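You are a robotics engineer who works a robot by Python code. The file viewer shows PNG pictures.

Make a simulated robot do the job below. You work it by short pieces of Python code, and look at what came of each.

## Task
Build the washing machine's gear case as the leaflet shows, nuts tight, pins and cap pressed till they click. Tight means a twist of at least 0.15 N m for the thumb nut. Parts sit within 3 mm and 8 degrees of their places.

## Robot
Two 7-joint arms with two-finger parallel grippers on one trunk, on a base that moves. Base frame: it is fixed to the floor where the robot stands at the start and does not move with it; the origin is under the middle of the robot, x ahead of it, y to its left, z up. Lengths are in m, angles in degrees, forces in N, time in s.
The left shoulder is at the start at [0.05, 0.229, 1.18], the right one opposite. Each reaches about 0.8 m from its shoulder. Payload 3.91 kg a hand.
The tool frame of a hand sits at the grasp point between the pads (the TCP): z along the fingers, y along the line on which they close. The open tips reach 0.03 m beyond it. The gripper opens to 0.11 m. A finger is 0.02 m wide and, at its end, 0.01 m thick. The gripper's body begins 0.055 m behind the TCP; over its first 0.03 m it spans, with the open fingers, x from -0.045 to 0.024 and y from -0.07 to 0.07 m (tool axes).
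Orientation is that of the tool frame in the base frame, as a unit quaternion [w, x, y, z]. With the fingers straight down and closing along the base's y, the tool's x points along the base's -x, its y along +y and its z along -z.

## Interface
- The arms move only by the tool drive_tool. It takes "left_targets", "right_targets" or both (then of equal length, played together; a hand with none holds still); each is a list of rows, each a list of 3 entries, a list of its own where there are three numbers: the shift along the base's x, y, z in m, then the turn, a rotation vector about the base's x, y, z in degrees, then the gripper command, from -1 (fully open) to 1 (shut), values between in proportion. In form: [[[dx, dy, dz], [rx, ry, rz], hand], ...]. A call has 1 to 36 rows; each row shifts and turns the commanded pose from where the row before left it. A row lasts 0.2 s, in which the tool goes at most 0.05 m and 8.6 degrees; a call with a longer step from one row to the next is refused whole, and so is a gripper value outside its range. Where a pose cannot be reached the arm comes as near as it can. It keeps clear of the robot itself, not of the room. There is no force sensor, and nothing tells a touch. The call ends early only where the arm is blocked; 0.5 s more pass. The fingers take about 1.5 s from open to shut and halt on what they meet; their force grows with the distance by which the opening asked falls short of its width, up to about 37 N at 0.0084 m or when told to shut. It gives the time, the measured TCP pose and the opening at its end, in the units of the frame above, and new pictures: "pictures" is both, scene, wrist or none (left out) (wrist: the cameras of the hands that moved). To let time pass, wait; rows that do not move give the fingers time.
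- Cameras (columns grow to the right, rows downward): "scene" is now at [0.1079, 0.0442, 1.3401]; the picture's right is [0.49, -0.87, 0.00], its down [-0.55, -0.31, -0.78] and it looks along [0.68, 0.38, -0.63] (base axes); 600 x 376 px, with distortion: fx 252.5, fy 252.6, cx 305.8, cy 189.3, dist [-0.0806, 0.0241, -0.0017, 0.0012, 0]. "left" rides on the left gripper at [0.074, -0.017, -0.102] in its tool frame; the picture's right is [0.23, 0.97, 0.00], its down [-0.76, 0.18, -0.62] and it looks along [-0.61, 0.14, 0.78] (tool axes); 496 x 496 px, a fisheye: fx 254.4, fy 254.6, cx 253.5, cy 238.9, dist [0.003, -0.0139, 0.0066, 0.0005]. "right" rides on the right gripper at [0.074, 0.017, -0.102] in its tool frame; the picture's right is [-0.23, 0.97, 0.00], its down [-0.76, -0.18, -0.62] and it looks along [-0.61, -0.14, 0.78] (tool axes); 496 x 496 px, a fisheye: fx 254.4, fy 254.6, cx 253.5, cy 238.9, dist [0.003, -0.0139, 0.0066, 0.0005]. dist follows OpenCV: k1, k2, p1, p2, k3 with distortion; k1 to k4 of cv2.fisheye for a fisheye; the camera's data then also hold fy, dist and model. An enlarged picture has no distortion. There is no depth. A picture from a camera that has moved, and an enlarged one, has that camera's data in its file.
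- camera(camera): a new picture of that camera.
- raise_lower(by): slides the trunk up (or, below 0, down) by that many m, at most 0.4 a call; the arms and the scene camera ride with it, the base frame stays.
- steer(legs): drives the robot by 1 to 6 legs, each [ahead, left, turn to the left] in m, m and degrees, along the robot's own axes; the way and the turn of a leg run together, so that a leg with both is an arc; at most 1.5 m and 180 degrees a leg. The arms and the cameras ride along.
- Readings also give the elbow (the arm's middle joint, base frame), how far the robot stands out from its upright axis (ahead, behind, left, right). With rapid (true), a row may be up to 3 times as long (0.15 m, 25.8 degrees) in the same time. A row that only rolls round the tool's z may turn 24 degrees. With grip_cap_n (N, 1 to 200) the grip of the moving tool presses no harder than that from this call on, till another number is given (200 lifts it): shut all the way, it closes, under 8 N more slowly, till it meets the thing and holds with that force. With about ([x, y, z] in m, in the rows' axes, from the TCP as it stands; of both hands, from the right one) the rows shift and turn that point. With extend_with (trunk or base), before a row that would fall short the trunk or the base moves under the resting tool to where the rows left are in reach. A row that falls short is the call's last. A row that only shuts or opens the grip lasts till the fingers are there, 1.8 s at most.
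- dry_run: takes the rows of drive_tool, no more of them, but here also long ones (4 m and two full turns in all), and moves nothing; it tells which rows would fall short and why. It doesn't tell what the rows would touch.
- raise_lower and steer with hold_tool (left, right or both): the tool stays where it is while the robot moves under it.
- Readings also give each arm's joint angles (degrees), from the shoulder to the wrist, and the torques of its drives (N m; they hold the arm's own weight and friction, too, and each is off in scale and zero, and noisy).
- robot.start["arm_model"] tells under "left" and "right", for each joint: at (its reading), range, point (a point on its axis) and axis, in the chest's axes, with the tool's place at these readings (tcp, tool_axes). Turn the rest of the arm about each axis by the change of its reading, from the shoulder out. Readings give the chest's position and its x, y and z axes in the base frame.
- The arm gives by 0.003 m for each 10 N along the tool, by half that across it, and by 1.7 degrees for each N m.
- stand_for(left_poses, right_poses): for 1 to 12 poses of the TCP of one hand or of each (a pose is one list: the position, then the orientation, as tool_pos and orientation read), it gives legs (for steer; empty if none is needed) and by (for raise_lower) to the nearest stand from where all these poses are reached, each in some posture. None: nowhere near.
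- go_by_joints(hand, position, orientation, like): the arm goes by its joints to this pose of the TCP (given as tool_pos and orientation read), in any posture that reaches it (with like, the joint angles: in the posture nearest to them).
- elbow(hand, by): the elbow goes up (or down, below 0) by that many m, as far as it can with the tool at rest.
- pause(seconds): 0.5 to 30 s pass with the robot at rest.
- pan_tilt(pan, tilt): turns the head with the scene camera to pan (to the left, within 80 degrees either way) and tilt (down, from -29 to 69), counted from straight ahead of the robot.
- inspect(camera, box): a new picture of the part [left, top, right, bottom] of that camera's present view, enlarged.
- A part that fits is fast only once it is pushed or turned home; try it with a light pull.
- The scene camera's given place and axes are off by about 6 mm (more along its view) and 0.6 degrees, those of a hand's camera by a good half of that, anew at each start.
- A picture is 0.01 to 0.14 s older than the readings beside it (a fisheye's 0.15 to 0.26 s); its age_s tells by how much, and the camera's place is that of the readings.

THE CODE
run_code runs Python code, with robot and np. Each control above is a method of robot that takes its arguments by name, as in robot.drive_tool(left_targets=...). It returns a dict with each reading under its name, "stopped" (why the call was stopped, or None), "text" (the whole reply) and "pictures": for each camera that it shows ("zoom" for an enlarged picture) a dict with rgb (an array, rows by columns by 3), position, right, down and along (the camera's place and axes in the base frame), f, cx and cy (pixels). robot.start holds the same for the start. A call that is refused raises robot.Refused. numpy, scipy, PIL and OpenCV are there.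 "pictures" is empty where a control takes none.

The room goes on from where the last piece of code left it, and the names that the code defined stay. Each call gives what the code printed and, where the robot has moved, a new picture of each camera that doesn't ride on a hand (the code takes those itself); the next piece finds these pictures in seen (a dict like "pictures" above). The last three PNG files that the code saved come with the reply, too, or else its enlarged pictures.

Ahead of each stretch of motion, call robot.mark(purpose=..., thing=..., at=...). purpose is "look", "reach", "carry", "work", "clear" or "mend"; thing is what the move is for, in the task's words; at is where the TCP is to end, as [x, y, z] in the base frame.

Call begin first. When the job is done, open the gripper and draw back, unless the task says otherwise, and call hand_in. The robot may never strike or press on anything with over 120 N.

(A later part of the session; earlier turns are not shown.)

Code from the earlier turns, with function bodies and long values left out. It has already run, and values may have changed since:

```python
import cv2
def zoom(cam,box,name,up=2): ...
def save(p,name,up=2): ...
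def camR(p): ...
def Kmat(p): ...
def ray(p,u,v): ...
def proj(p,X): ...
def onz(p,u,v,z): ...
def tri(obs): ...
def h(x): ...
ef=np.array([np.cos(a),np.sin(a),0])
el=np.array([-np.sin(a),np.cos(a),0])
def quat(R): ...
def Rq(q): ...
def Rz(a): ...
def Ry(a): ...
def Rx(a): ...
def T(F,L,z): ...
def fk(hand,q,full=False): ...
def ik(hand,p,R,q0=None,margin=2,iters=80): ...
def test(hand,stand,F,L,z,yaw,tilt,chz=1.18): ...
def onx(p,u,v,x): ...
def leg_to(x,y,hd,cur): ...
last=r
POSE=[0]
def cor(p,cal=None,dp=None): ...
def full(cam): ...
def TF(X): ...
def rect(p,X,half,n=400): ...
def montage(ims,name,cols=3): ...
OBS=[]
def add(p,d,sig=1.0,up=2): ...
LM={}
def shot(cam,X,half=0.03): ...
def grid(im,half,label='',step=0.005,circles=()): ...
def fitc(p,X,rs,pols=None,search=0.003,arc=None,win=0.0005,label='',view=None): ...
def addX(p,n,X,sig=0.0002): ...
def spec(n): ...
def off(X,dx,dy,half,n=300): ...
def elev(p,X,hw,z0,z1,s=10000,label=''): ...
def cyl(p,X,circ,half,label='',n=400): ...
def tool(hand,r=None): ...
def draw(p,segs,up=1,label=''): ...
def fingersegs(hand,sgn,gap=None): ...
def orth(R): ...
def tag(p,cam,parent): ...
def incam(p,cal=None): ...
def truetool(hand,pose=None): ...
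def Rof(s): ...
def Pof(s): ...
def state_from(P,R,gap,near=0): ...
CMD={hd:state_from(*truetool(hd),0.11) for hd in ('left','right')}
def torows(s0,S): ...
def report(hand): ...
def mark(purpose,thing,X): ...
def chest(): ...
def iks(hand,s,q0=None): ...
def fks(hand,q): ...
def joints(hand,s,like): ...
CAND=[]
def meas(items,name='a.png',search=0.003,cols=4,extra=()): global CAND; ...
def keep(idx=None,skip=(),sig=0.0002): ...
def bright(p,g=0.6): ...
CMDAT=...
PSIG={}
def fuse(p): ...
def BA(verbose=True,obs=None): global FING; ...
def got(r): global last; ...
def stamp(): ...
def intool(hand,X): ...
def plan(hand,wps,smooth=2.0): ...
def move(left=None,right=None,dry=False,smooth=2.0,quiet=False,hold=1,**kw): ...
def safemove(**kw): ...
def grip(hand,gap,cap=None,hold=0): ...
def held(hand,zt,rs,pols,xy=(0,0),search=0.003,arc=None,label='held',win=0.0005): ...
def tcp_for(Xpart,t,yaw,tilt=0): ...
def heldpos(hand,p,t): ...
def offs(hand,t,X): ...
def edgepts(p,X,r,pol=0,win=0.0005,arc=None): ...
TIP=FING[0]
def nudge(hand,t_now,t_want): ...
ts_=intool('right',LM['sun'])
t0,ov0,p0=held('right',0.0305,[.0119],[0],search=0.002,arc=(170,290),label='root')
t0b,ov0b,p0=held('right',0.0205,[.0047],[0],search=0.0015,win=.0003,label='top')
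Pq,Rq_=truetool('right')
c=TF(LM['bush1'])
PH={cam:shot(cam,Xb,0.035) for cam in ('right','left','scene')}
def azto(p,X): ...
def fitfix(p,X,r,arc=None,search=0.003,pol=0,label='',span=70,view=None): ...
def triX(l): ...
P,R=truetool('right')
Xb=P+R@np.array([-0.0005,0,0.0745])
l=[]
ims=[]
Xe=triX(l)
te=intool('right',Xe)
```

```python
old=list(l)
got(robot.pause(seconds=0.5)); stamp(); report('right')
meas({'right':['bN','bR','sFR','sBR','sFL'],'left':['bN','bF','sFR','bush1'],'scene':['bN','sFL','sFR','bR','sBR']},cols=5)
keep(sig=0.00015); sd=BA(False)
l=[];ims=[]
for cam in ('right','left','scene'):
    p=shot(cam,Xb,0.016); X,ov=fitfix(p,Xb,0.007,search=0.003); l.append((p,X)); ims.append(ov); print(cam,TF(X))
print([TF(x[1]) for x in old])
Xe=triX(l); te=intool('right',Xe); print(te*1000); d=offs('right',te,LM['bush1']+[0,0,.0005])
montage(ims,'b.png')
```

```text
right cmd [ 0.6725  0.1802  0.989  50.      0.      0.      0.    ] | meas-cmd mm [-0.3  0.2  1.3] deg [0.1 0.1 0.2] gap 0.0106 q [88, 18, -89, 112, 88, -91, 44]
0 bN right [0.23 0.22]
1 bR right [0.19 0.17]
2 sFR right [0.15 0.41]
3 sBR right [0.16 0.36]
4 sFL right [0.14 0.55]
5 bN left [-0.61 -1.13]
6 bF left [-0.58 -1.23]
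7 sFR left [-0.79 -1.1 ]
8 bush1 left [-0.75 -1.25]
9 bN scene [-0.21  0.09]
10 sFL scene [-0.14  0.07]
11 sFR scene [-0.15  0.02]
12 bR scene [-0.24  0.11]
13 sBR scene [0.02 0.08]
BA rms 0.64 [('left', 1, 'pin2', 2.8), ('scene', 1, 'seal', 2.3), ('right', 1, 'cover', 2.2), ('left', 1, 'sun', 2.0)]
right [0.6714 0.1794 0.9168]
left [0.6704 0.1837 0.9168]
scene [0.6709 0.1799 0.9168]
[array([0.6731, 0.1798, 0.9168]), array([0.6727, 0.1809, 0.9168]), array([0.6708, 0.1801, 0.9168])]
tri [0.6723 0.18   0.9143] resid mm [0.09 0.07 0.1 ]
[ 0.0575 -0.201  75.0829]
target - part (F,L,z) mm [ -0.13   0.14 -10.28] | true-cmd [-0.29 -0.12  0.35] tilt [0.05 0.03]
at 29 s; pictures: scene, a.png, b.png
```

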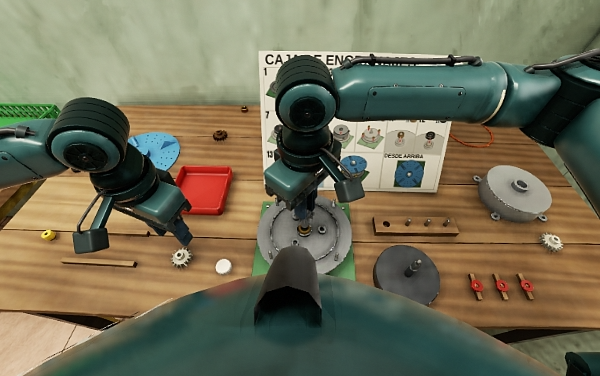

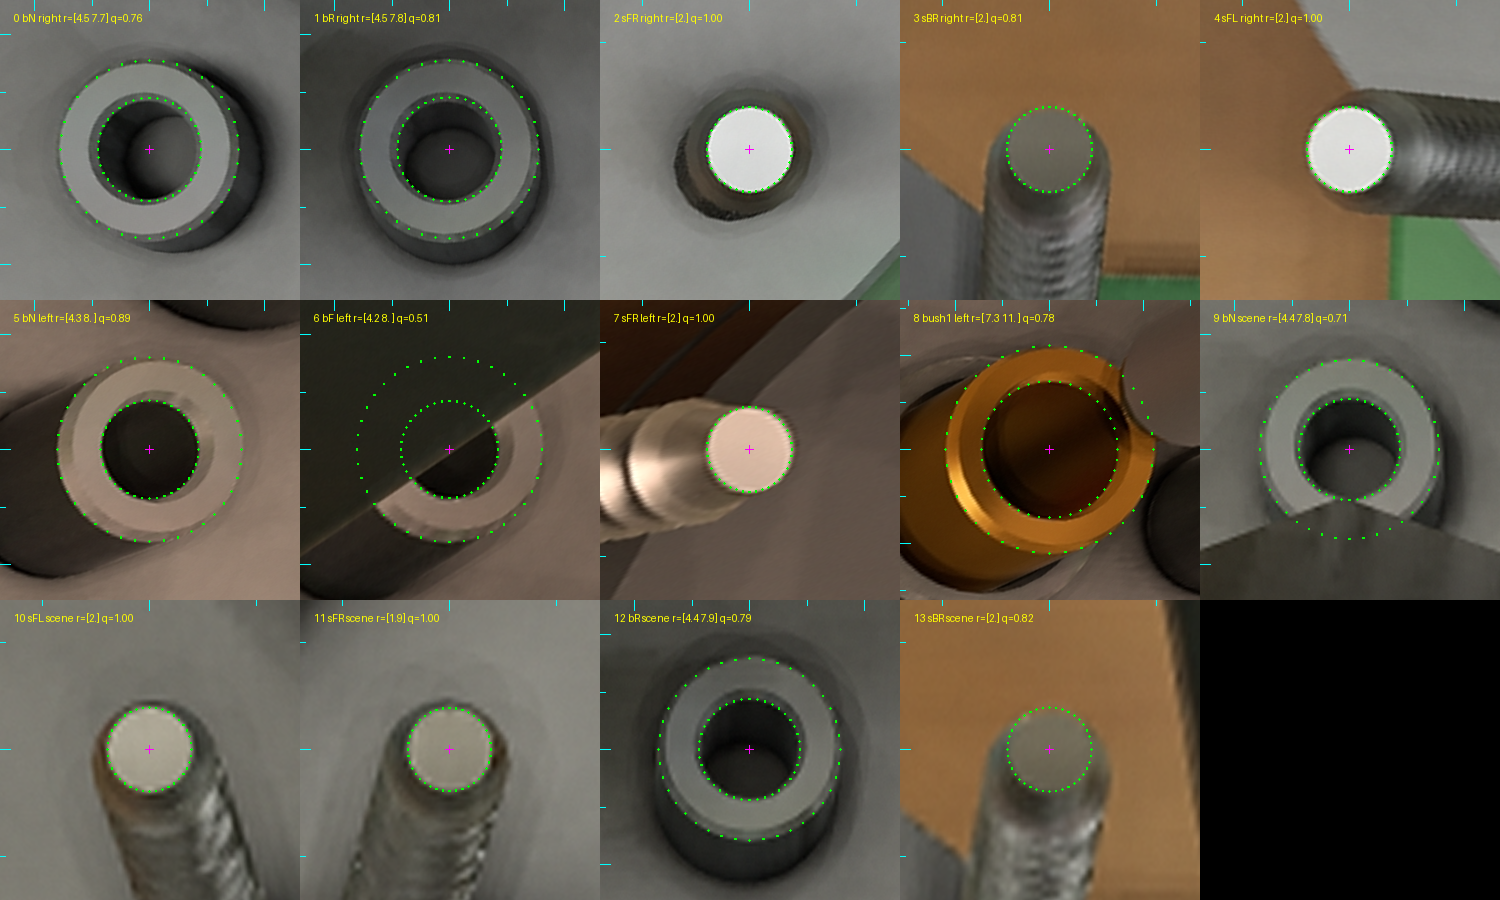

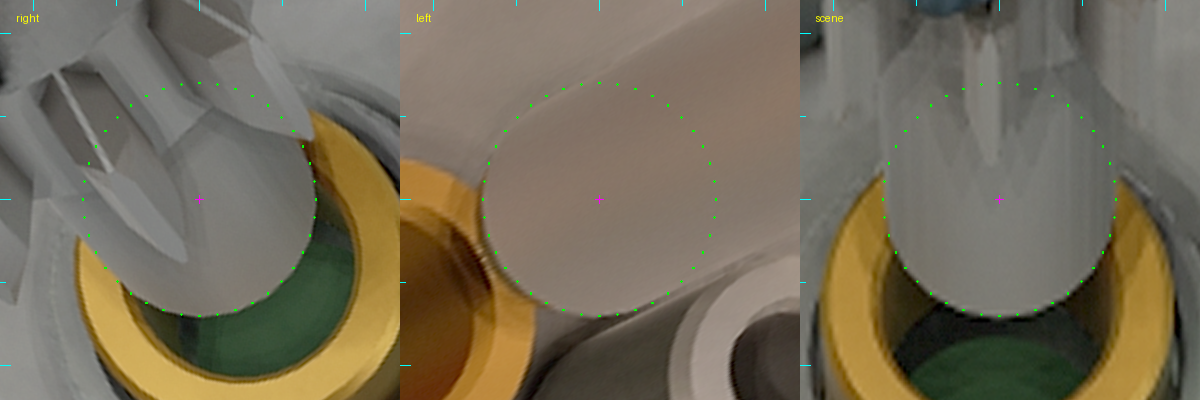

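```python
for k in PSIG:
    if k[1] not in (0,1,4,POSE[0]): PSIG[k]=0.0016
_move=move
def move(*a,hold=3,**k): return _move(*a,hold=hold,**k)
move(right=[dict(dF=d[0],dL=d[1],dz=d[2]+0.003,v=0.005),dict(dz=-0.007,v=0.002)],smooth=1,hold=1)
if last['right_tool_pos'][2]-CMD['right'][2]<0.003:
    move(right=[dict(dz=-(0.07508-0.0425)+0.004+0.0005,v=0.007)],smooth=1)
Xb=LM['bush1']+[0,0,0.006]
montage([bright(shot(c_,Xb,0.03))['rgb'] for c_ in ('right','left','scene')],'b.png')
```

```text
right cmd [ 0.6723  0.1804  0.9747 50.      0.      0.      0.    ] | meas-cmd mm [0.1 0.1 0.6] deg [0.1 0.1 0.2] gap 0.0106 q [86, 18, -90, 112, 86, -90, 44]
right cmd [ 0.6723  0.1804  0.9466 50.      0.      0.      0.    ] | meas-cmd mm [-0.6  0.3  0.3] deg [0.1 0.3 0.2] gap 0.0106 q [84, 18, -93, 111, 82, -88, 44]
at 33 s; pictures: scene, b.png
```

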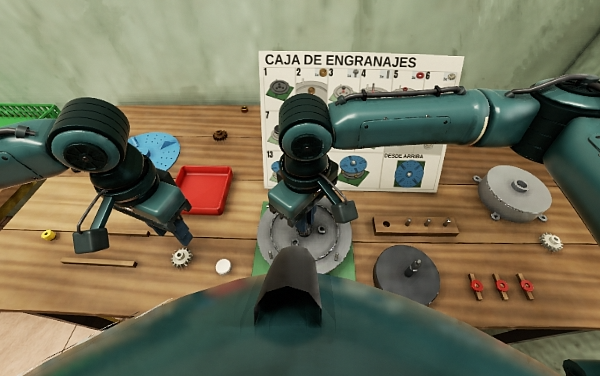

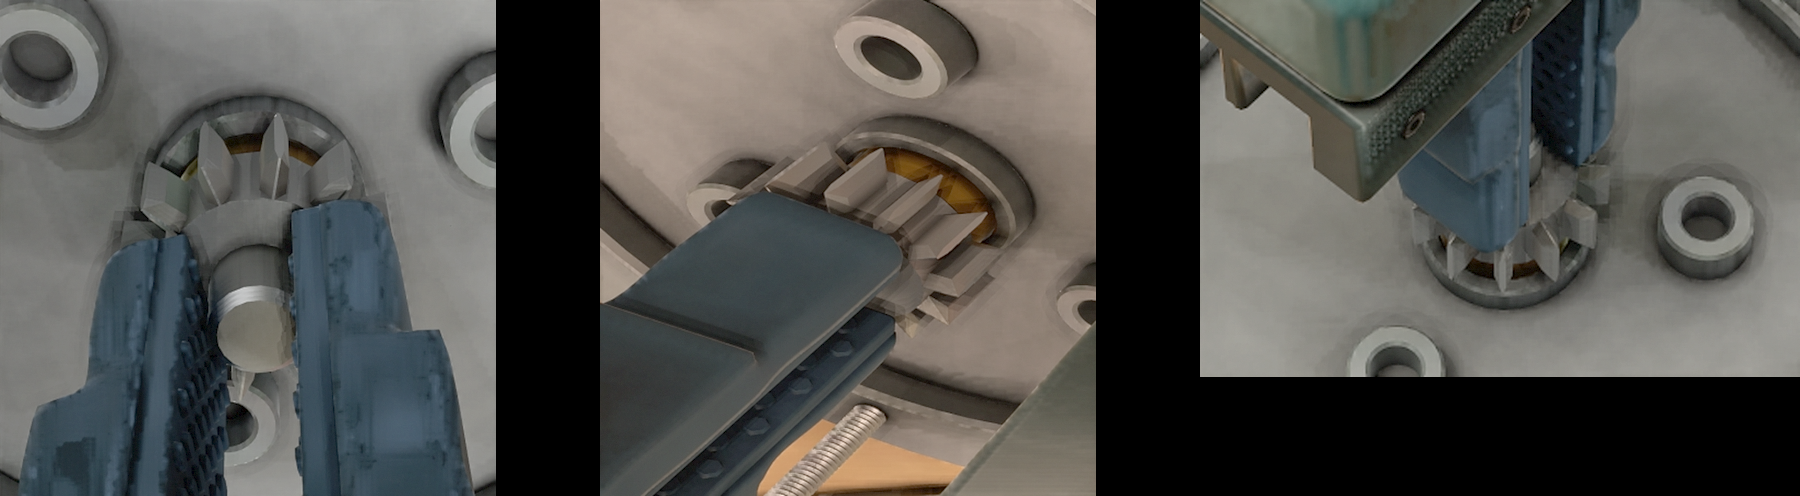

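```python
mark('clear','sun gear shaft',Pof(CMD['right'])+[0,0,0.025])
grip('right',0.022)
p_=TF(LM['pin1']); zg=p_[2]-0.013+TIP
mark('reach','pin',T(p_[0],p_[1],zg))
safemove(right=[dict(dz=0.028,v=0.02),dict(F=p_[0],L=p_[1]+0.03,z=0.965,yaw=32),dict(L=p_[1],z=zg+0.03,yaw=29,v=0.03),dict(z=zg,v=0.012)])
LM['sunIn']=LM['cen']+[0,0,0.0285]
def pinfit(cam,X,search=0.002):
    """far outline of the pin's top: r=4 mm circle about 1 mm under the top"""
    p=shot(cam,X,0.012); return (p,)+fitc(p,X,[.0026],[-1],search=search,label='pin')
meas({'right':['pin1','pin2','pin3'],'left':['sunIn','bN'],'scene':['sunIn','bN','sFR','sBR','pin2','pin3']},cols=6)
montage([bright(shot('right',LM['pin1']-[0,0,.008],0.022))['rgb'],bright(shot('left',LM['sunIn']-[0,0,.015],0.03))['rgb'],bright(shot('scene',LM['sunIn']-[0,0,.015],0.03))['rgb']],'b.png')
```

```text
right gap 0.0218 
16 rows: every row is in reach
right cmd [ 0.7074 -0.0409  0.8912 29.      0.      0.      0.022 ] | meas-cmd mm [-0.1  0.6  1.1] deg [-0.  -0.3 -0.1] gap 0.0218 q [75, 57, -93, 118, 76, -81, 34]
0 pin1 right [0.37 2.02]
1 pin2 right [0.33 1.92]
2 pin3 right [0.03 1.54]
3 sunIn left [-0.45 -1.96]
4 bN left [-0.57 -1.15]
5 sunIn scene [0.12 0.09]
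6 bN scene [-0.15  0.14]
7 sFR scene [-0.06  0.05]
8 sBR scene [-0.01  0.03]
9 pin2 scene [-0.21  0.02]
10 pin3 scene [-0.64  0.11]
at 36 s; pictures: scene, a.png, b.png
```

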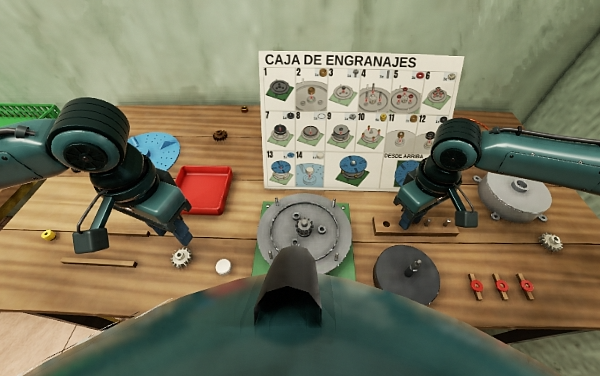

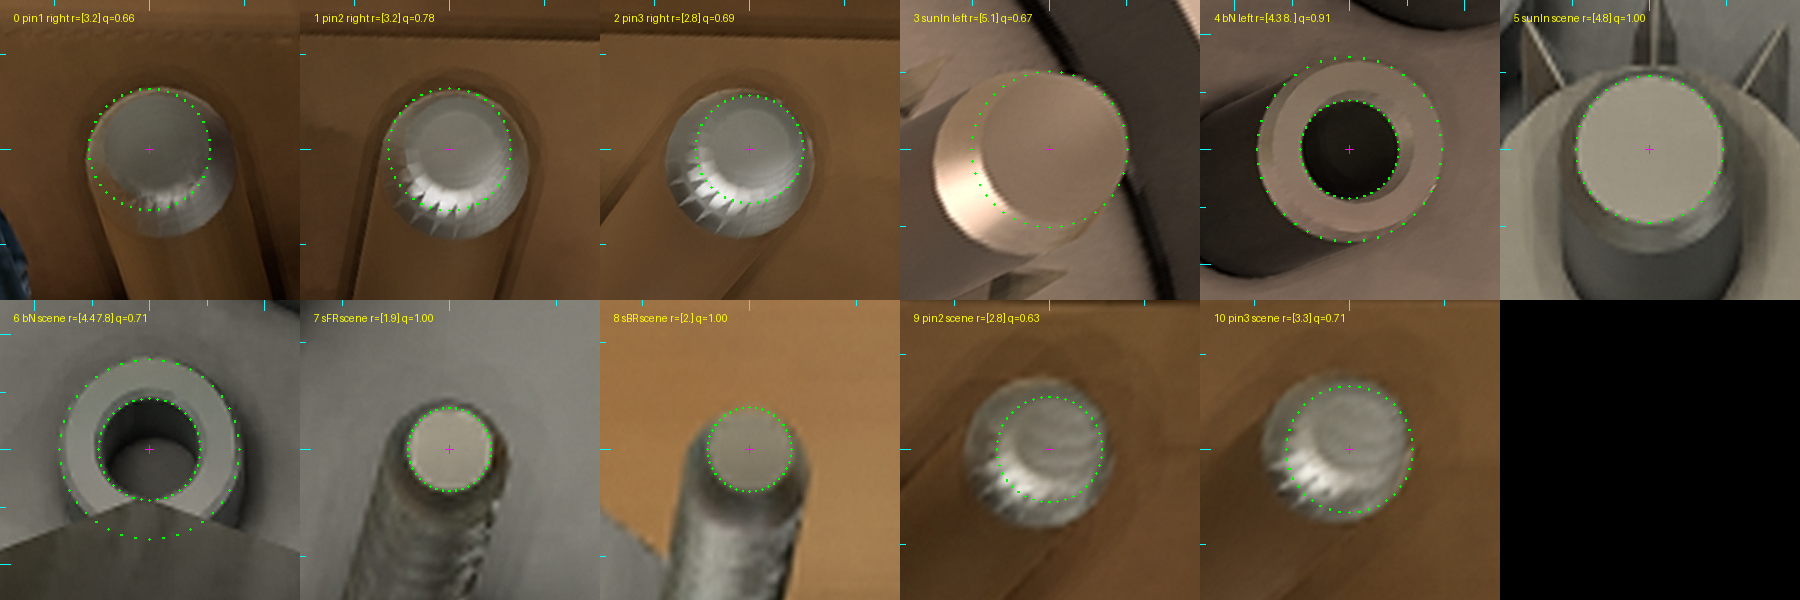

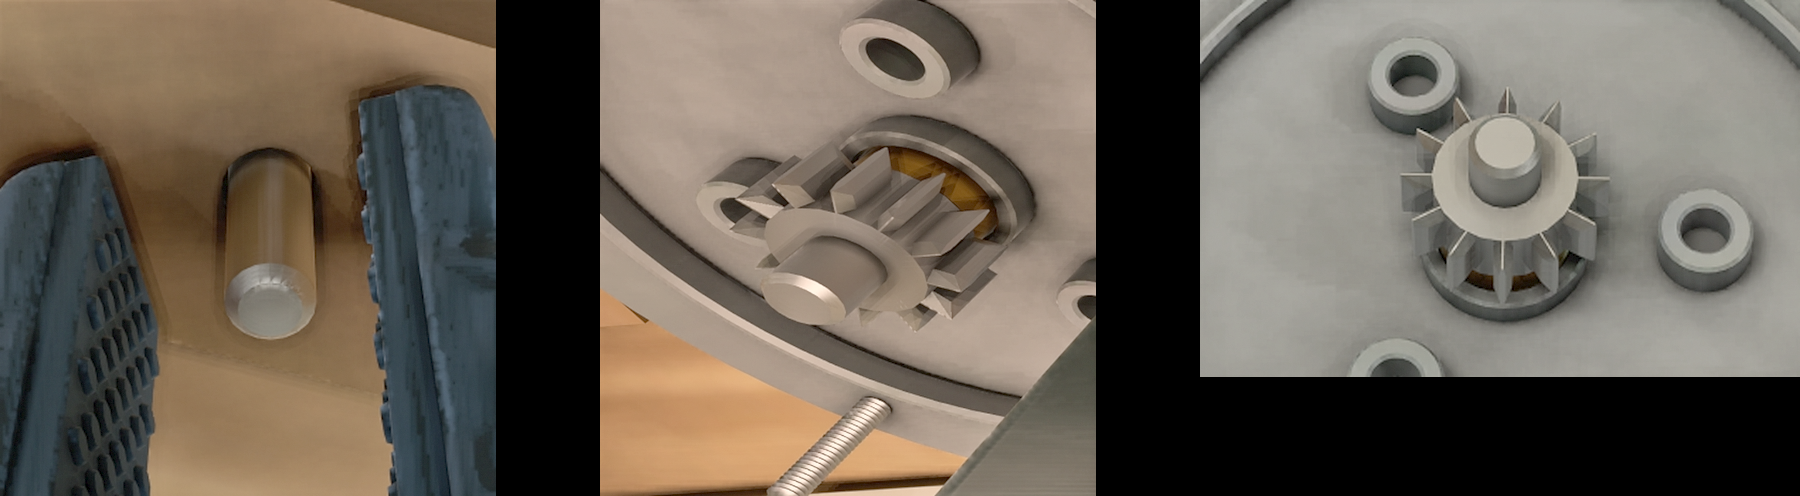

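```python
keep(idx=(4,5,6,7,8),sig=0.00015)
ims=[]
for i in (1,2,3):
    LM['P%d'%i]=LM['pin%d'%i]-[0,0,0.0012]
    for cam in ('right','scene'):
        if cam=='scene' and i==1: continue
        p=shot(cam,LM['P%d'%i],0.012); X,ov=fitfix(p,LM['P%d'%i],0.004,arc='all',search=0.003); addX(p,'P%d'%i,X,0.00015); ims.append(ov); print(i,cam,(TF(X)-TF(LM['P%d'%i]))*1000)
    for o in [o for o in OBS if o[1]=='pin%d'%i and o[0]['cam']=='right' and o[0]['pose'] in (1,4)]:
        X,ov=fitfix(o[0],LM['P%d'%i],0.004,arc='all',search=0.002); addX(o[0],'P%d'%i,X,0.0002); ims.append(ov); print(i,o[0]['pose'],(TF(X)-TF(LM['P%d'%i]))*1000)
OBS[:]=[o for o in OBS if not o[1].startswith('pin') and not (o[1]=='sun' and o[0]['cam']=='left') and o[1] not in('seal','cover')]
PSIG[('right',POSE[0])]=0.001
sd=BA()
for i in (1,2,3): print(TF(LM['P%d'%i]))
tp=intool('right',LM['P1']); print(tp*1000,'true-cmd',(TF(truetool('right')[0])-CMD['right'][:3])*1000)
montage([cv2.resize(i,(300,300)) for i in ims],'a.png',6)
```

```text
1 right [0.5  1.68 0.  ]
1 1 [ 1.36 -0.26  0.  ]
1 4 [0.52 0.06 0.  ]
2 right [0.34 1.5  0.  ]
2 scene [ 0.38 -0.    0.  ]
2 1 [ 1.04 -0.18  0.  ]
2 4 [ 0.48 -0.1   0.  ]
3 right [0.12 1.48 0.  ]
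3 scene [0.2  0.06 0.  ]
3 1 [0.   0.18 0.  ]
3 4 [ 0.48 -0.28  0.  ]
scene [3.7 0.3 3.7] [0.37 0.34 0.06] sd [0.9 1.3 1.4] [0.1  0.1  0.08]
left [ 0.7  1.  -5.6] [-0.08 -0.02 -0.07] sd [0.3 1.  1.2] [0.1  0.08 0.06]
right [ 0.4 -4.  -3.6] [ 0.09 -0.01 -0.02] sd [0.3 1.  1.2] [0.1  0.09 0.07]
fing [28.8   9.86  0.91] rms f 0.49 pose rms 0.46
BA rms 0.6 [('right', 1, 'P1', 2.8), ('right', 1, 'P3', 2.5), ('right', 1, 'P2', 1.9), ('right', 4, 'P1', 1.6)]
[ 0.7084 -0.0407  0.8746]
[ 0.7075 -0.0829  0.8744]
[ 0.7062 -0.1248  0.8748]
[-1.3343  1.1498 17.2025] true-cmd [ 0.3447 -1.4286  0.5954]
at 36 s; pictures: a.png
```

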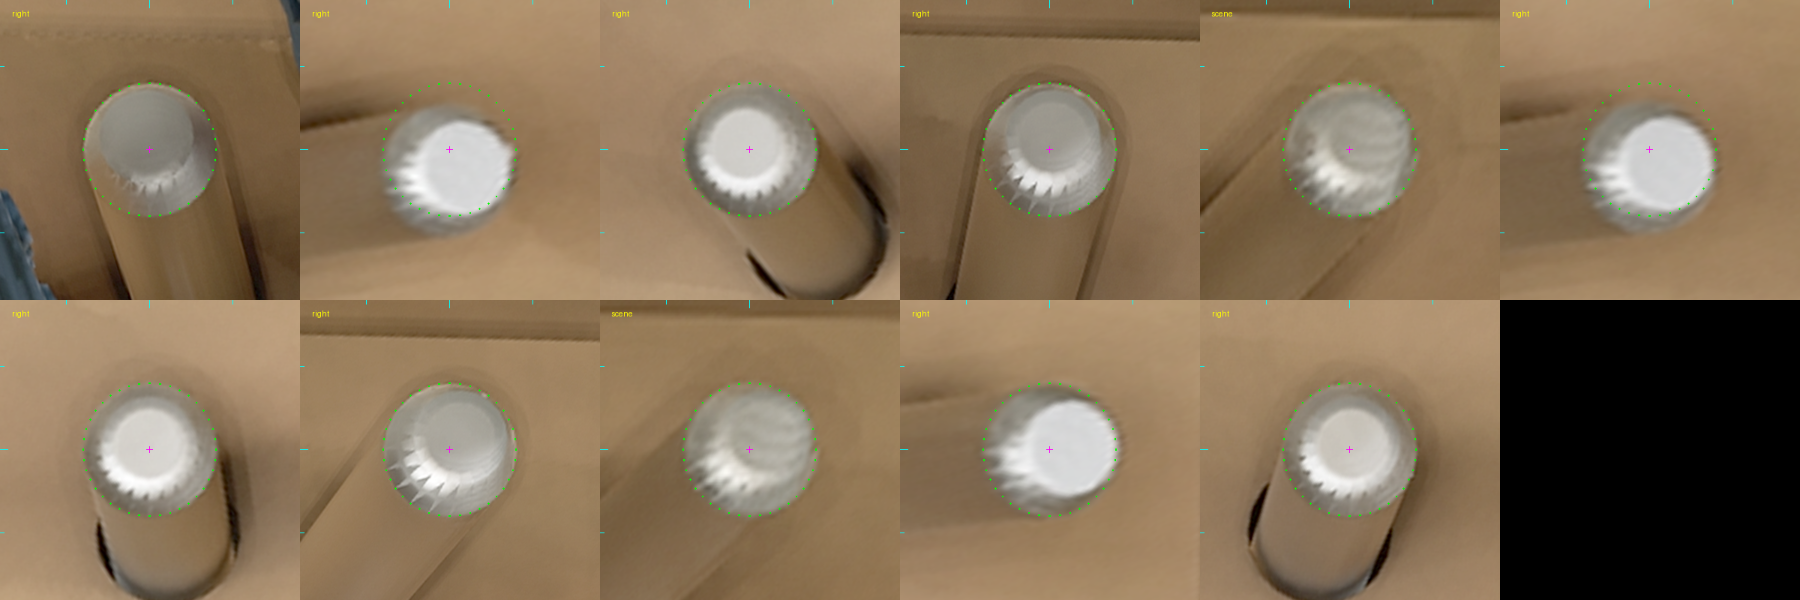

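```python
OBS[:]=[o for o in OBS if not (o[1] in('P1','P2') and o[0]['pose']==1)]
sd=BA(False); tp=intool('right',LM['P1']); print(tp*1000)
move(right=[nudge('right',tp,[0,0,tp[2]])],smooth=0,hold=0,quiet=True)
grip('right',0,cap=200,hold=0)
c=TF(LM['bF']); zb=tp[2]+0.0335   # pin's lower end, at most on the table
mark('carry','pin',T(c[0],c[1],0.94))
safemove(right=[dict(dz=0.024,v=0.012),dict(dL=0.03,z=0.985),dict(F=c[0],L=c[1],z=0.985),dict(z=c[2]+zb+0.007,v=0.012)])
def locate(items,cams=None,search=0.003,extra=(),show=True,qmin=0.7):
    """pose of each camera from the fixed features; only clean fits are kept"""
    global CAND
    CAND=[]; ims=[]; n_ok={}
    for cam,names in items.items():
        res=[]
        for n in names:
            try:
                rs,po=spec(n); p=shot(cam,LM[n],max(rs)+search+0.006); X,rr,ov=fitc(p,LM[n],rs,po,search=search,label=n); q=LASTQ[0]
            except Exception as e: continue
            ok=q>=qmin and np.abs(rr-np.array(rs)).max()<(0.00016 if len(rs)==1 else 0.00065)
            res.append((p,n,X,ok,ov,q))
        good=[r for r in res if r[3]]
        if len(good)>=3:
            m=np.median([r[2]-LM[r[1]] for r in good],axis=0); good=[r for r in good if np.linalg.norm(r[2]-LM[r[1]]-m)<0.0016]
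        for r in good: addX(r[0],r[1],r[2],0.00015); ims.append(cv2.resize(r[4],(200,200)))
        print(cam,[(r[1],((TF(r[2])-TF(LM[r[1]]))[:2]*1000).round(1).tolist()) for r in good])
    BA(False)
    if show and ims: montage(ims,'loc.png',9)
_fitc=fitc; LASTQ=[0]
import re
def fitc(p,X,rs,pols=None,**k):
    global grid
    g0=grid
    def g(im,half,label='',**kk): LASTQ[0]=float(label.split('q=')[1]); return g0(im,half,label,**kk)
    grid=g
    try: return _fitc(p,X,rs,pols,**k)
    finally: grid=g0
STUDS=['sFL','sFR','sBL','sBR']
def endfit(hand,t,r,cams,search=0.003,name='b.png',span=70):
    P,R=truetool(hand); Xb=P+R@np.array(t); l=[];ims=[]
    for cam in cams:
        p=shot(cam,Xb,r+0.01); X,ov=fitfix(p,Xb,r,search=search,view=r+0.009,span=span); l.append((p,X)); ims.append(ov); print(cam,((TF(X)-TF(Xb))*1000).round(2))
    montage(ims,name); return l
locate({'right':['bF','bN','bR','sunIn']+STUDS,'left':['bN','bF','sFR','sFL'],'scene':['bN','bR','bF','sunIn']+STUDS})
l=endfit('right',[0,0,zb-0.0012],0.004,('right','left','scene'))
```

```text
BA rms 0.48 [('scene', 0, 'bR', 1.4), ('scene', 0, 'cFL', 1.3), ('scene', 0, 'gearL', 1.2), ('scene', 0, 'bushB', 1.1)]
[-0.9714  1.2446 16.7469]
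right gap 0.0065 
17 rows: every row is in reach
right cmd [ 0.7017  0.1965  0.9571 29.      0.      0.      0.    ] | meas-cmd mm [0.1 0.5 0.7] deg [-0.  -0.2 -0.2] gap 0.0065 q [82, 14, -89, 103, 83, -91, 60]
right [('bR', [0.0, 0.6]), ('sunIn', [0.5, 0.7]), ('sFL', [0.4, 0.6]), ('sFR', [0.4, 0.6]), ('sBR', [0.2, 0.6])]
left [('bN', [-0.7, -0.8]), ('sFR', [-0.8, -0.6]), ('sFL', [-0.8, -0.6])]
scene [('bR', [-0.1, 0.1]), ('sunIn', [0.4, 0.1]), ('sFL', [-0.1, 0.0]), ('sFR', [-0.0, 0.0]), ('sBR', [0.0, 0.0])]
BA rms 0.48 [('scene', 0, 'bR', 1.4), ('scene', 0, 'cFL', 1.3), ('scene', 0, 'gearL', 1.2), ('right', 14, 'bR', 1.2)]
right [-0.36 -0.06  0.  ]
left [-3.06  2.26  0.  ]
scene [-0.56  0.06  0.  ]
at 41 s; pictures: scene, loc.png, b.png
```

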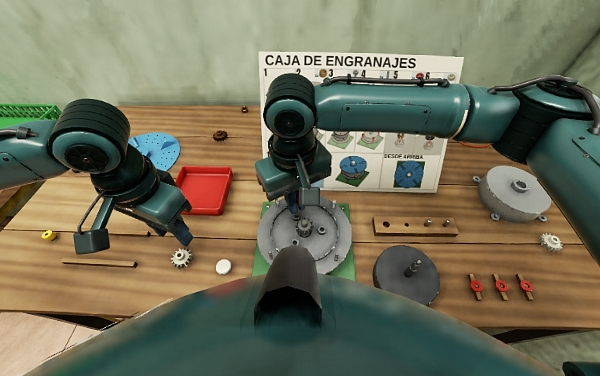

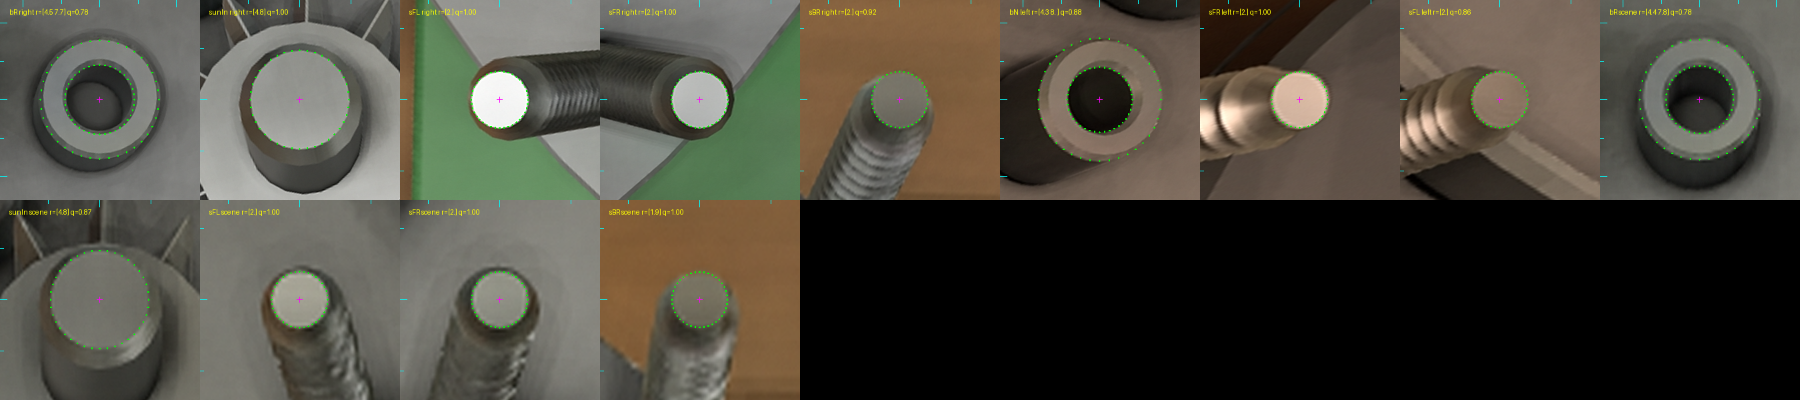

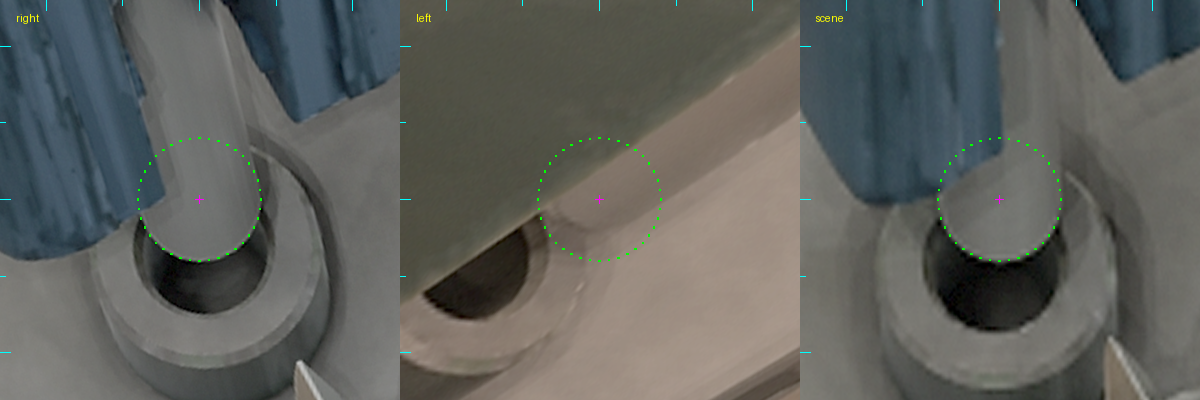

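```python
P,R=truetool('right'); Xb=P+R@np.array([0,0,zb-0.0012])
p=l[1][0]; a=azto(p,Xb); print(a)
X,ov=fitfix(p,Xb,0.004,arc=[(a+15,a+92)],search=0.0018,view=0.012); print((TF(X)-TF(Xb))*1000)
Xe=triX([l[0],(p,X),l[2]]); te=intool('right',Xe); print(te*1000)
Xe2=triX([l[0],l[2]])
tt,ovt,_=held('right',tp[2],[.004],[0],search=0.0015,label='top')
d=offs('right',te,LM['bF']+[0,0,.0005])
montage([ov,cyl(bright(p),Xe,[(Xe[2],.004),(Xe[2]+.004,.004),(Xe[2]+.008,.004),(Xe[2]-.0012,.0028),(LM['bF'][2],.0043,LM['bF'])],0.018),ovt],'a.png')
```

```text
124.44310724078653
[-0.98  2.    0.  ]
tri [0.7017 0.196  0.9069] resid mm [0.03 0.05 0.02]
[-0.3756 -0.0553 50.5023]
tri [0.7017 0.196  0.9069] resid mm [0.01 0.01]
top in tool [-0.89  0.29 16.74] r [3.19]
target - part (F,L,z) mm [-0.07  0.52 -6.52] | true-cmd [-0.32 -0.52  0.32] tilt [-0.11 -0.1 ]
at 41 s; pictures: a.png
```

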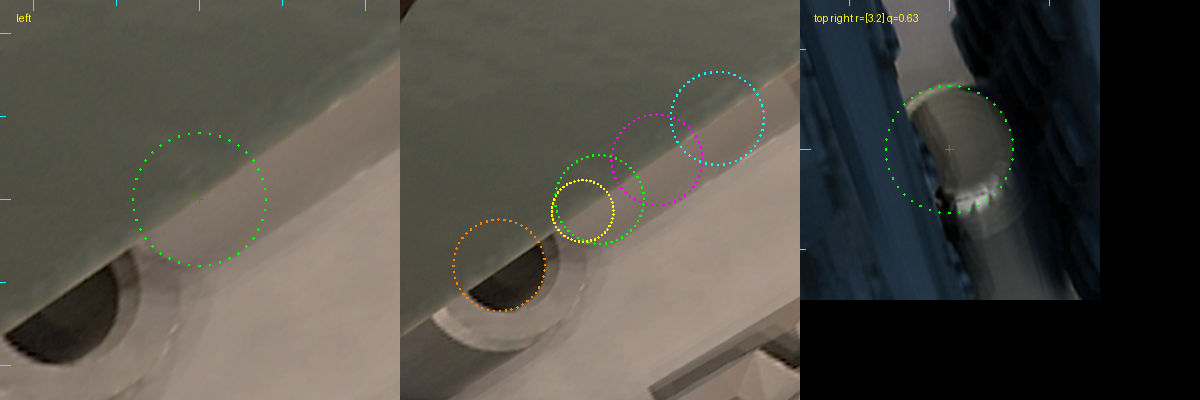

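```python
z_mouth=CMD['right'][2]+d[2]+0.0012
move(right=[dict(dF=d[0],dL=d[1],z=z_mouth+0.002,v=0.004),dict(z=z_mouth-0.006,v=0.002)],smooth=1)
locate({'right':['bR','sunIn']+STUDS,'scene':['bR','sunIn']+STUDS},show=False)
P,R=truetool('right'); print('true-cmd',(TF(P)-CMD['right'][:3])*1000,'depth mm',(z_mouth+0.00032-P[2])*1000)
Xb=LM['bF']+[0,0,0.006]
montage([bright(shot(c_,Xb,0.02))['rgb'] for c_ in ('right','left','scene')],'b.png')
```

```text
right cmd [ 0.7016  0.1971  0.9457 29.      0.      0.      0.    ] | meas-cmd mm [-0.7  0.6  4.3] deg [-0.  -0.1 -0.2] gap 0.0065 q [82, 14, -90, 103, 82, -90, 60]
right [('bR', [-1.0, 1.0]), ('sunIn', [-1.0, 0.5]), ('sFL', [0.1, -0.4]), ('sFR', [0.1, 1.4]), ('sBR', [-1.8, 1.4])]
scene [('bR', [-0.1, 0.1]), ('sunIn', [-0.0, 0.0]), ('sFL', [-0.0, 0.0]), ('sFR', [-0.0, -0.0]), ('sBR', [0.0, -0.1])]
BA rms 0.48 [('scene', 0, 'bR', 1.4), ('right', 14, 'bR', 1.3), ('scene', 0, 'cFL', 1.3), ('scene', 0, 'gearL', 1.2)]
true-cmd [-0.1009 -0.3935  3.0966] depth mm 3.2233902190735852
at 43 s; pictures: scene, b.png
```

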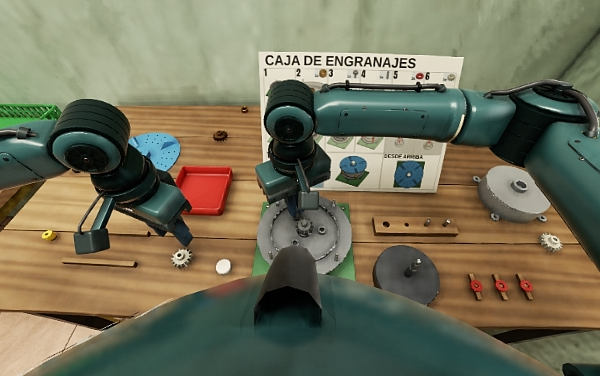

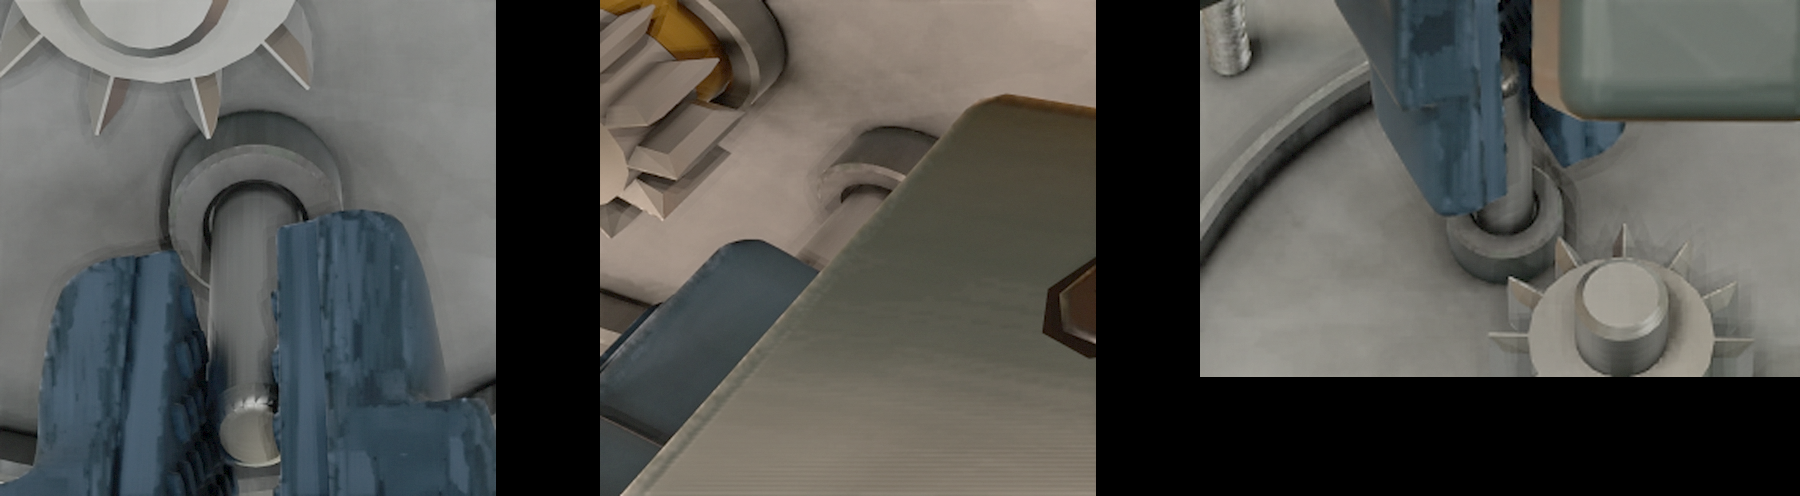

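```python
def depth(hand,z0,names=None):
    locate({hand:names or ['bR','bN','sunIn']+STUDS},show=False,search=0.005)
    P,R=truetool(hand); print('true-cmd',((TF(P)-CMD[hand][:3])*1000).round(2),'depth mm %.2f'%((z0-P[2])*1000)); return z0-P[2]
_fuse=fuse
CONTACT=[False]
def stamp():
    if not CONTACT[0]: CMDAT[POSE[0]]={k:v.copy() for k,v in CMD.items()}
CONTACT[0]=True
mark('work','pin',T(c[0],c[1],z_mouth-0.008))
move(right=[dict(z=z_mouth-0.0155,v=0.002)],smooth=1)
depth('right',z_mouth+0.00032)
P,R=truetool('right'); pA=shot('right',P+R@np.array([0,0,.028]),0.02)
montage([bright(pA)['rgb'],bright(shot('scene',Xb,0.02))['rgb']],'b.png')
```

```text
right cmd [ 0.7016  0.1971  0.9362 29.      0.      0.      0.    ] | meas-cmd mm [-1.1 -0.1  8.1] deg [ 0.1  0.  -0.3] gap 0.0065 q [81, 14, -90, 102, 81, -90, 60]
right [('bR', [-1.3, -0.1]), ('sunIn', [-1.1, -0.1]), ('sFL', [-1.4, 0.0]), ('sFR', [-1.3, -0.5]), ('sBR', [-0.9, -0.4])]
BA rms 0.49 [('right', 14, 'bR', 1.4), ('scene', 0, 'bR', 1.4), ('scene', 0, 'cFL', 1.3), ('scene', 0, 'gearL', 1.2)]
true-cmd [-0.31 -0.29  7.51] depth mm 8.31
at 45 s; pictures: scene, b.png
```

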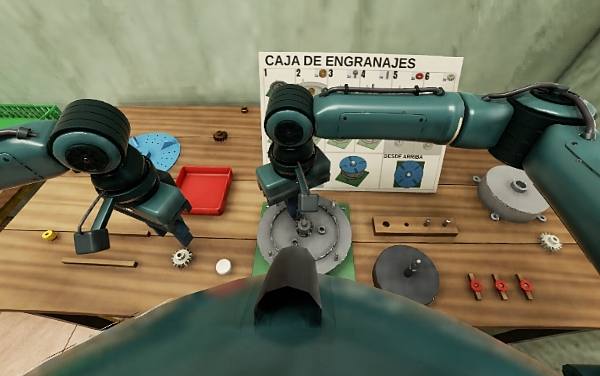

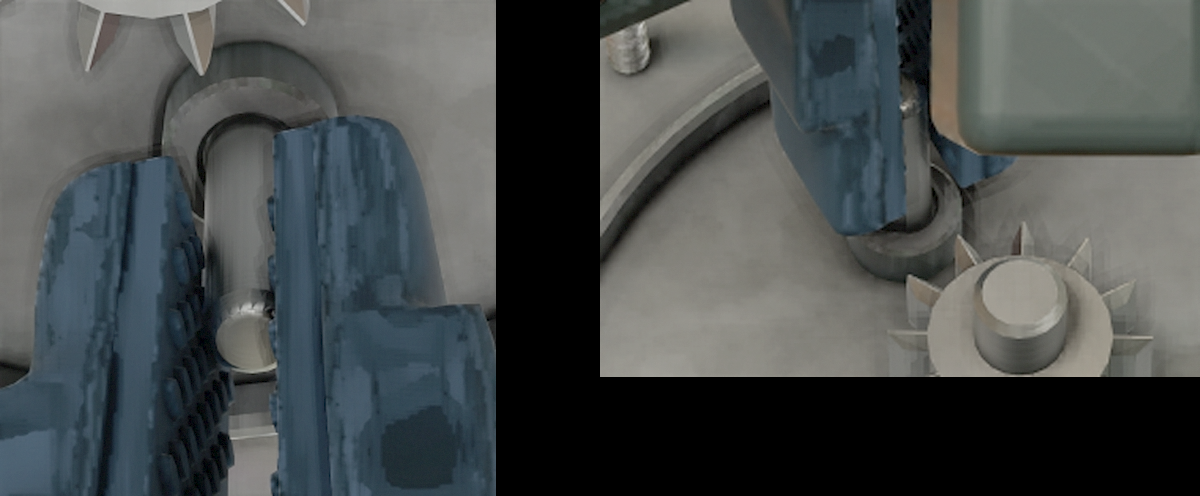

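```python
move(right=[dict(z=z_mouth-0.008+0.0035,v=0.004)],smooth=1)
depth('right',z_mouth+0.00032)
P,R=truetool('right'); pB=shot('right',P+R@np.array([0,0,.028]),0.02)
montage([bright(pA)['rgb'],bright(pB)['rgb']],'b.png')
```

```text
right cmd [ 0.7016  0.1971  0.9472 29.      0.      0.      0.    ] | meas-cmd mm [-0.6 -0.2 -2.4] deg [-0.  -0.4 -0.1] gap 0.0065 q [81, 14, -90, 102, 81, -90, 60]
right [('bR', [0.0, 0.1]), ('sunIn', [0.2, 0.2]), ('sFL', [-0.1, 0.5]), ('sFR', [-0.1, -0.1]), ('sBR', [0.5, -0.2])]
BA rms 0.49 [('right', 14, 'bR', 1.5), ('scene', 0, 'bR', 1.4), ('right', 15, 'bR', 1.3), ('scene', 0, 'cFL', 1.3)]
true-cmd [ 0.18 -0.32 -2.88] depth mm 7.70
at 47 s; pictures: scene, b.png
```

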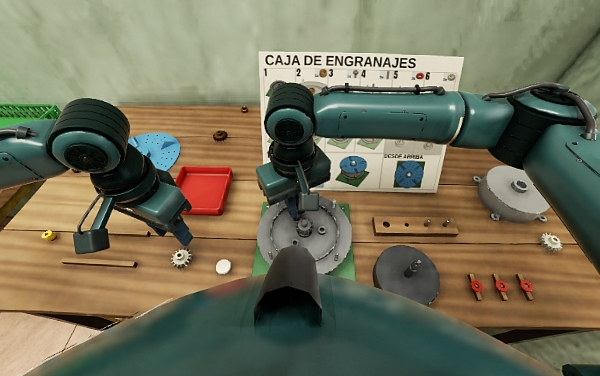

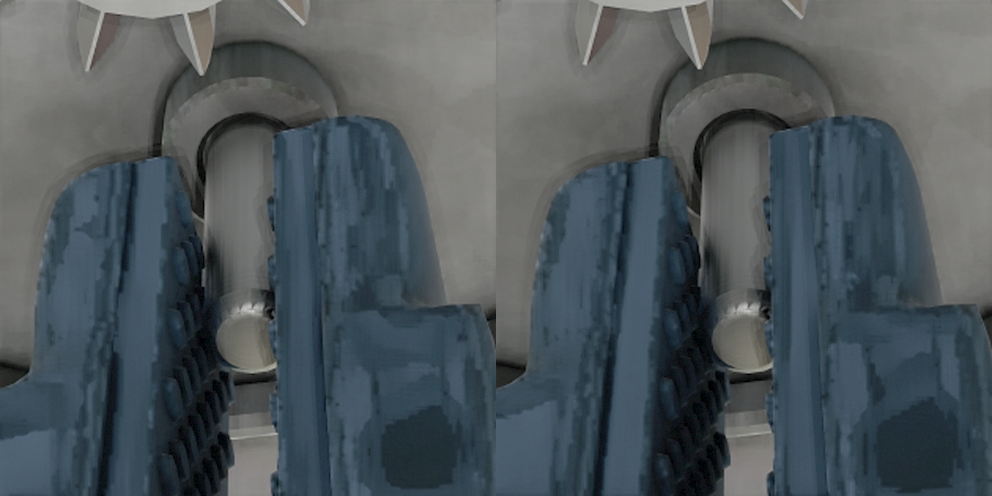

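```python
CONTACT[0]=False
def release(hand,gap,thing,dz=0.0):
    mark('clear',thing,Pof(CMD[hand])+[0,0,0.03]); 
    if dz: move(**{hand:[dict(dz=dz,rows=1)]},smooth=0,hold=0,quiet=True)
    grip(hand,gap)
def fetch_pin(n,yaw,others=()):
    p_=TF(LM[n]); zg=p_[2]-0.012+TIP; y0=CMD['right'][3]
    mark('reach','pin',T(p_[0],p_[1],zg))
    safemove(right=[dict(dz=0.026,v=0.02),dict(F=p_[0],L=p_[1]+0.03,z=0.965,yaw=yaw+0.1*(y0-yaw),gap=0.022),dict(L=p_[1],z=zg+0.03,yaw=yaw,v=0.03),dict(z=zg,v=0.012)])
    ims=[]
    for m in (n,)+tuple(others):
        p=shot('right',LM[m],0.012); X,ov=fitfix(p,LM[m],0.004,arc='all',search=0.003); addX(p,m,X,0.00015); ims.append(ov); print(m,(TF(X)-TF(LM[m]))*1000)
    PSIG[('right',POSE[0])]=0.001; BA(False); tp=intool('right',LM[n]); print('pin in tool',tp*1000)
    return tp,ims
def carry_pin(tp,boss):
    move(right=[nudge('right',tp,[0,0,tp[2]])],smooth=0,hold=0,quiet=True)
    grip('right',0,cap=200,hold=0)
    c=TF(LM[boss]); zb=tp[2]+0.03375
    mark('carry','pin',T(c[0],c[1],0.944))
    safemove(right=[dict(dz=0.024,v=0.012),dict(dL=0.03,z=0.992),dict(F=c[0],L=c[1],z=0.992),dict(z=c[2]+zb+0.007,v=0.012)])
    return zb
release('right',0.018,'pin',dz=-0.003)
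tp,ims=fetch_pin('P2',89,('P3',))
assert np.abs(tp[:2]).max()<0.003
zb=carry_pin(tp,'bR')
locate({'right':['bN','sunIn']+STUDS,'left':['bN','sFR','sFL'],'scene':['bN','sunIn']+STUDS})
l=endfit('right',[0,0,zb],0.004,('right','left','scene'),search=0.002)
montage(ims,'a.png')
```

```text
right gap 0.0174 
18 rows: every row is in reach
right cmd [ 0.7069 -0.0827  0.8915 89.      0.      0.      0.022 ] | meas-cmd mm [-0.6  0.9 -0.2] deg [-0.3 -0.1  0.1] gap 0.0216 q [75, 64, -92, 118, 77, -80, -33]
P2 [1.08 0.94 0.  ]
P3 [1.18 0.8  0.  ]
BA rms 0.48 [('right', 14, 'bR', 1.5), ('scene', 0, 'bR', 1.4), ('right', 15, 'bR', 1.3), ('scene', 0, 'cFL', 1.3)]
pin in tool [-0.513  -1.3124 16.1981]
right gap 0.0063 
18 rows: every row is in reach
right cmd [ 0.6713  0.1466  0.9566 89.      0.      0.      0.    ] | meas-cmd mm [-0.4 -0.5 -1.1] deg [-0.3 -0.1  0.1] gap 0.0063 q [83, 24, -90, 116, 83, -90, 3]
right [('bN', [-0.2, 1.9]), ('sFR', [-0.2, 1.3]), ('sBR', [0.4, 1.5])]
left [('bN', [-0.7, -1.0]), ('sFR', [-0.8, -1.1])]
scene [('bN', [-0.2, 0.1]), ('sunIn', [-0.1, 0.1]), ('sFL', [-0.1, 0.0]), ('sFR', [-0.1, 0.0]), ('sBL', [-0.1, 0.0])]
BA rms 0.48 [('right', 14, 'bR', 1.5), ('scene', 0, 'bR', 1.4), ('right', 15, 'bR', 1.3), ('scene', 0, 'cFL', 1.3)]
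right [0.12 0.88 0.  ]
left [ 0.62 -1.36  0.  ]
scene [0.58 0.2  0.  ]
at 57 s; pictures: scene, loc.png, b.png, a.png
```

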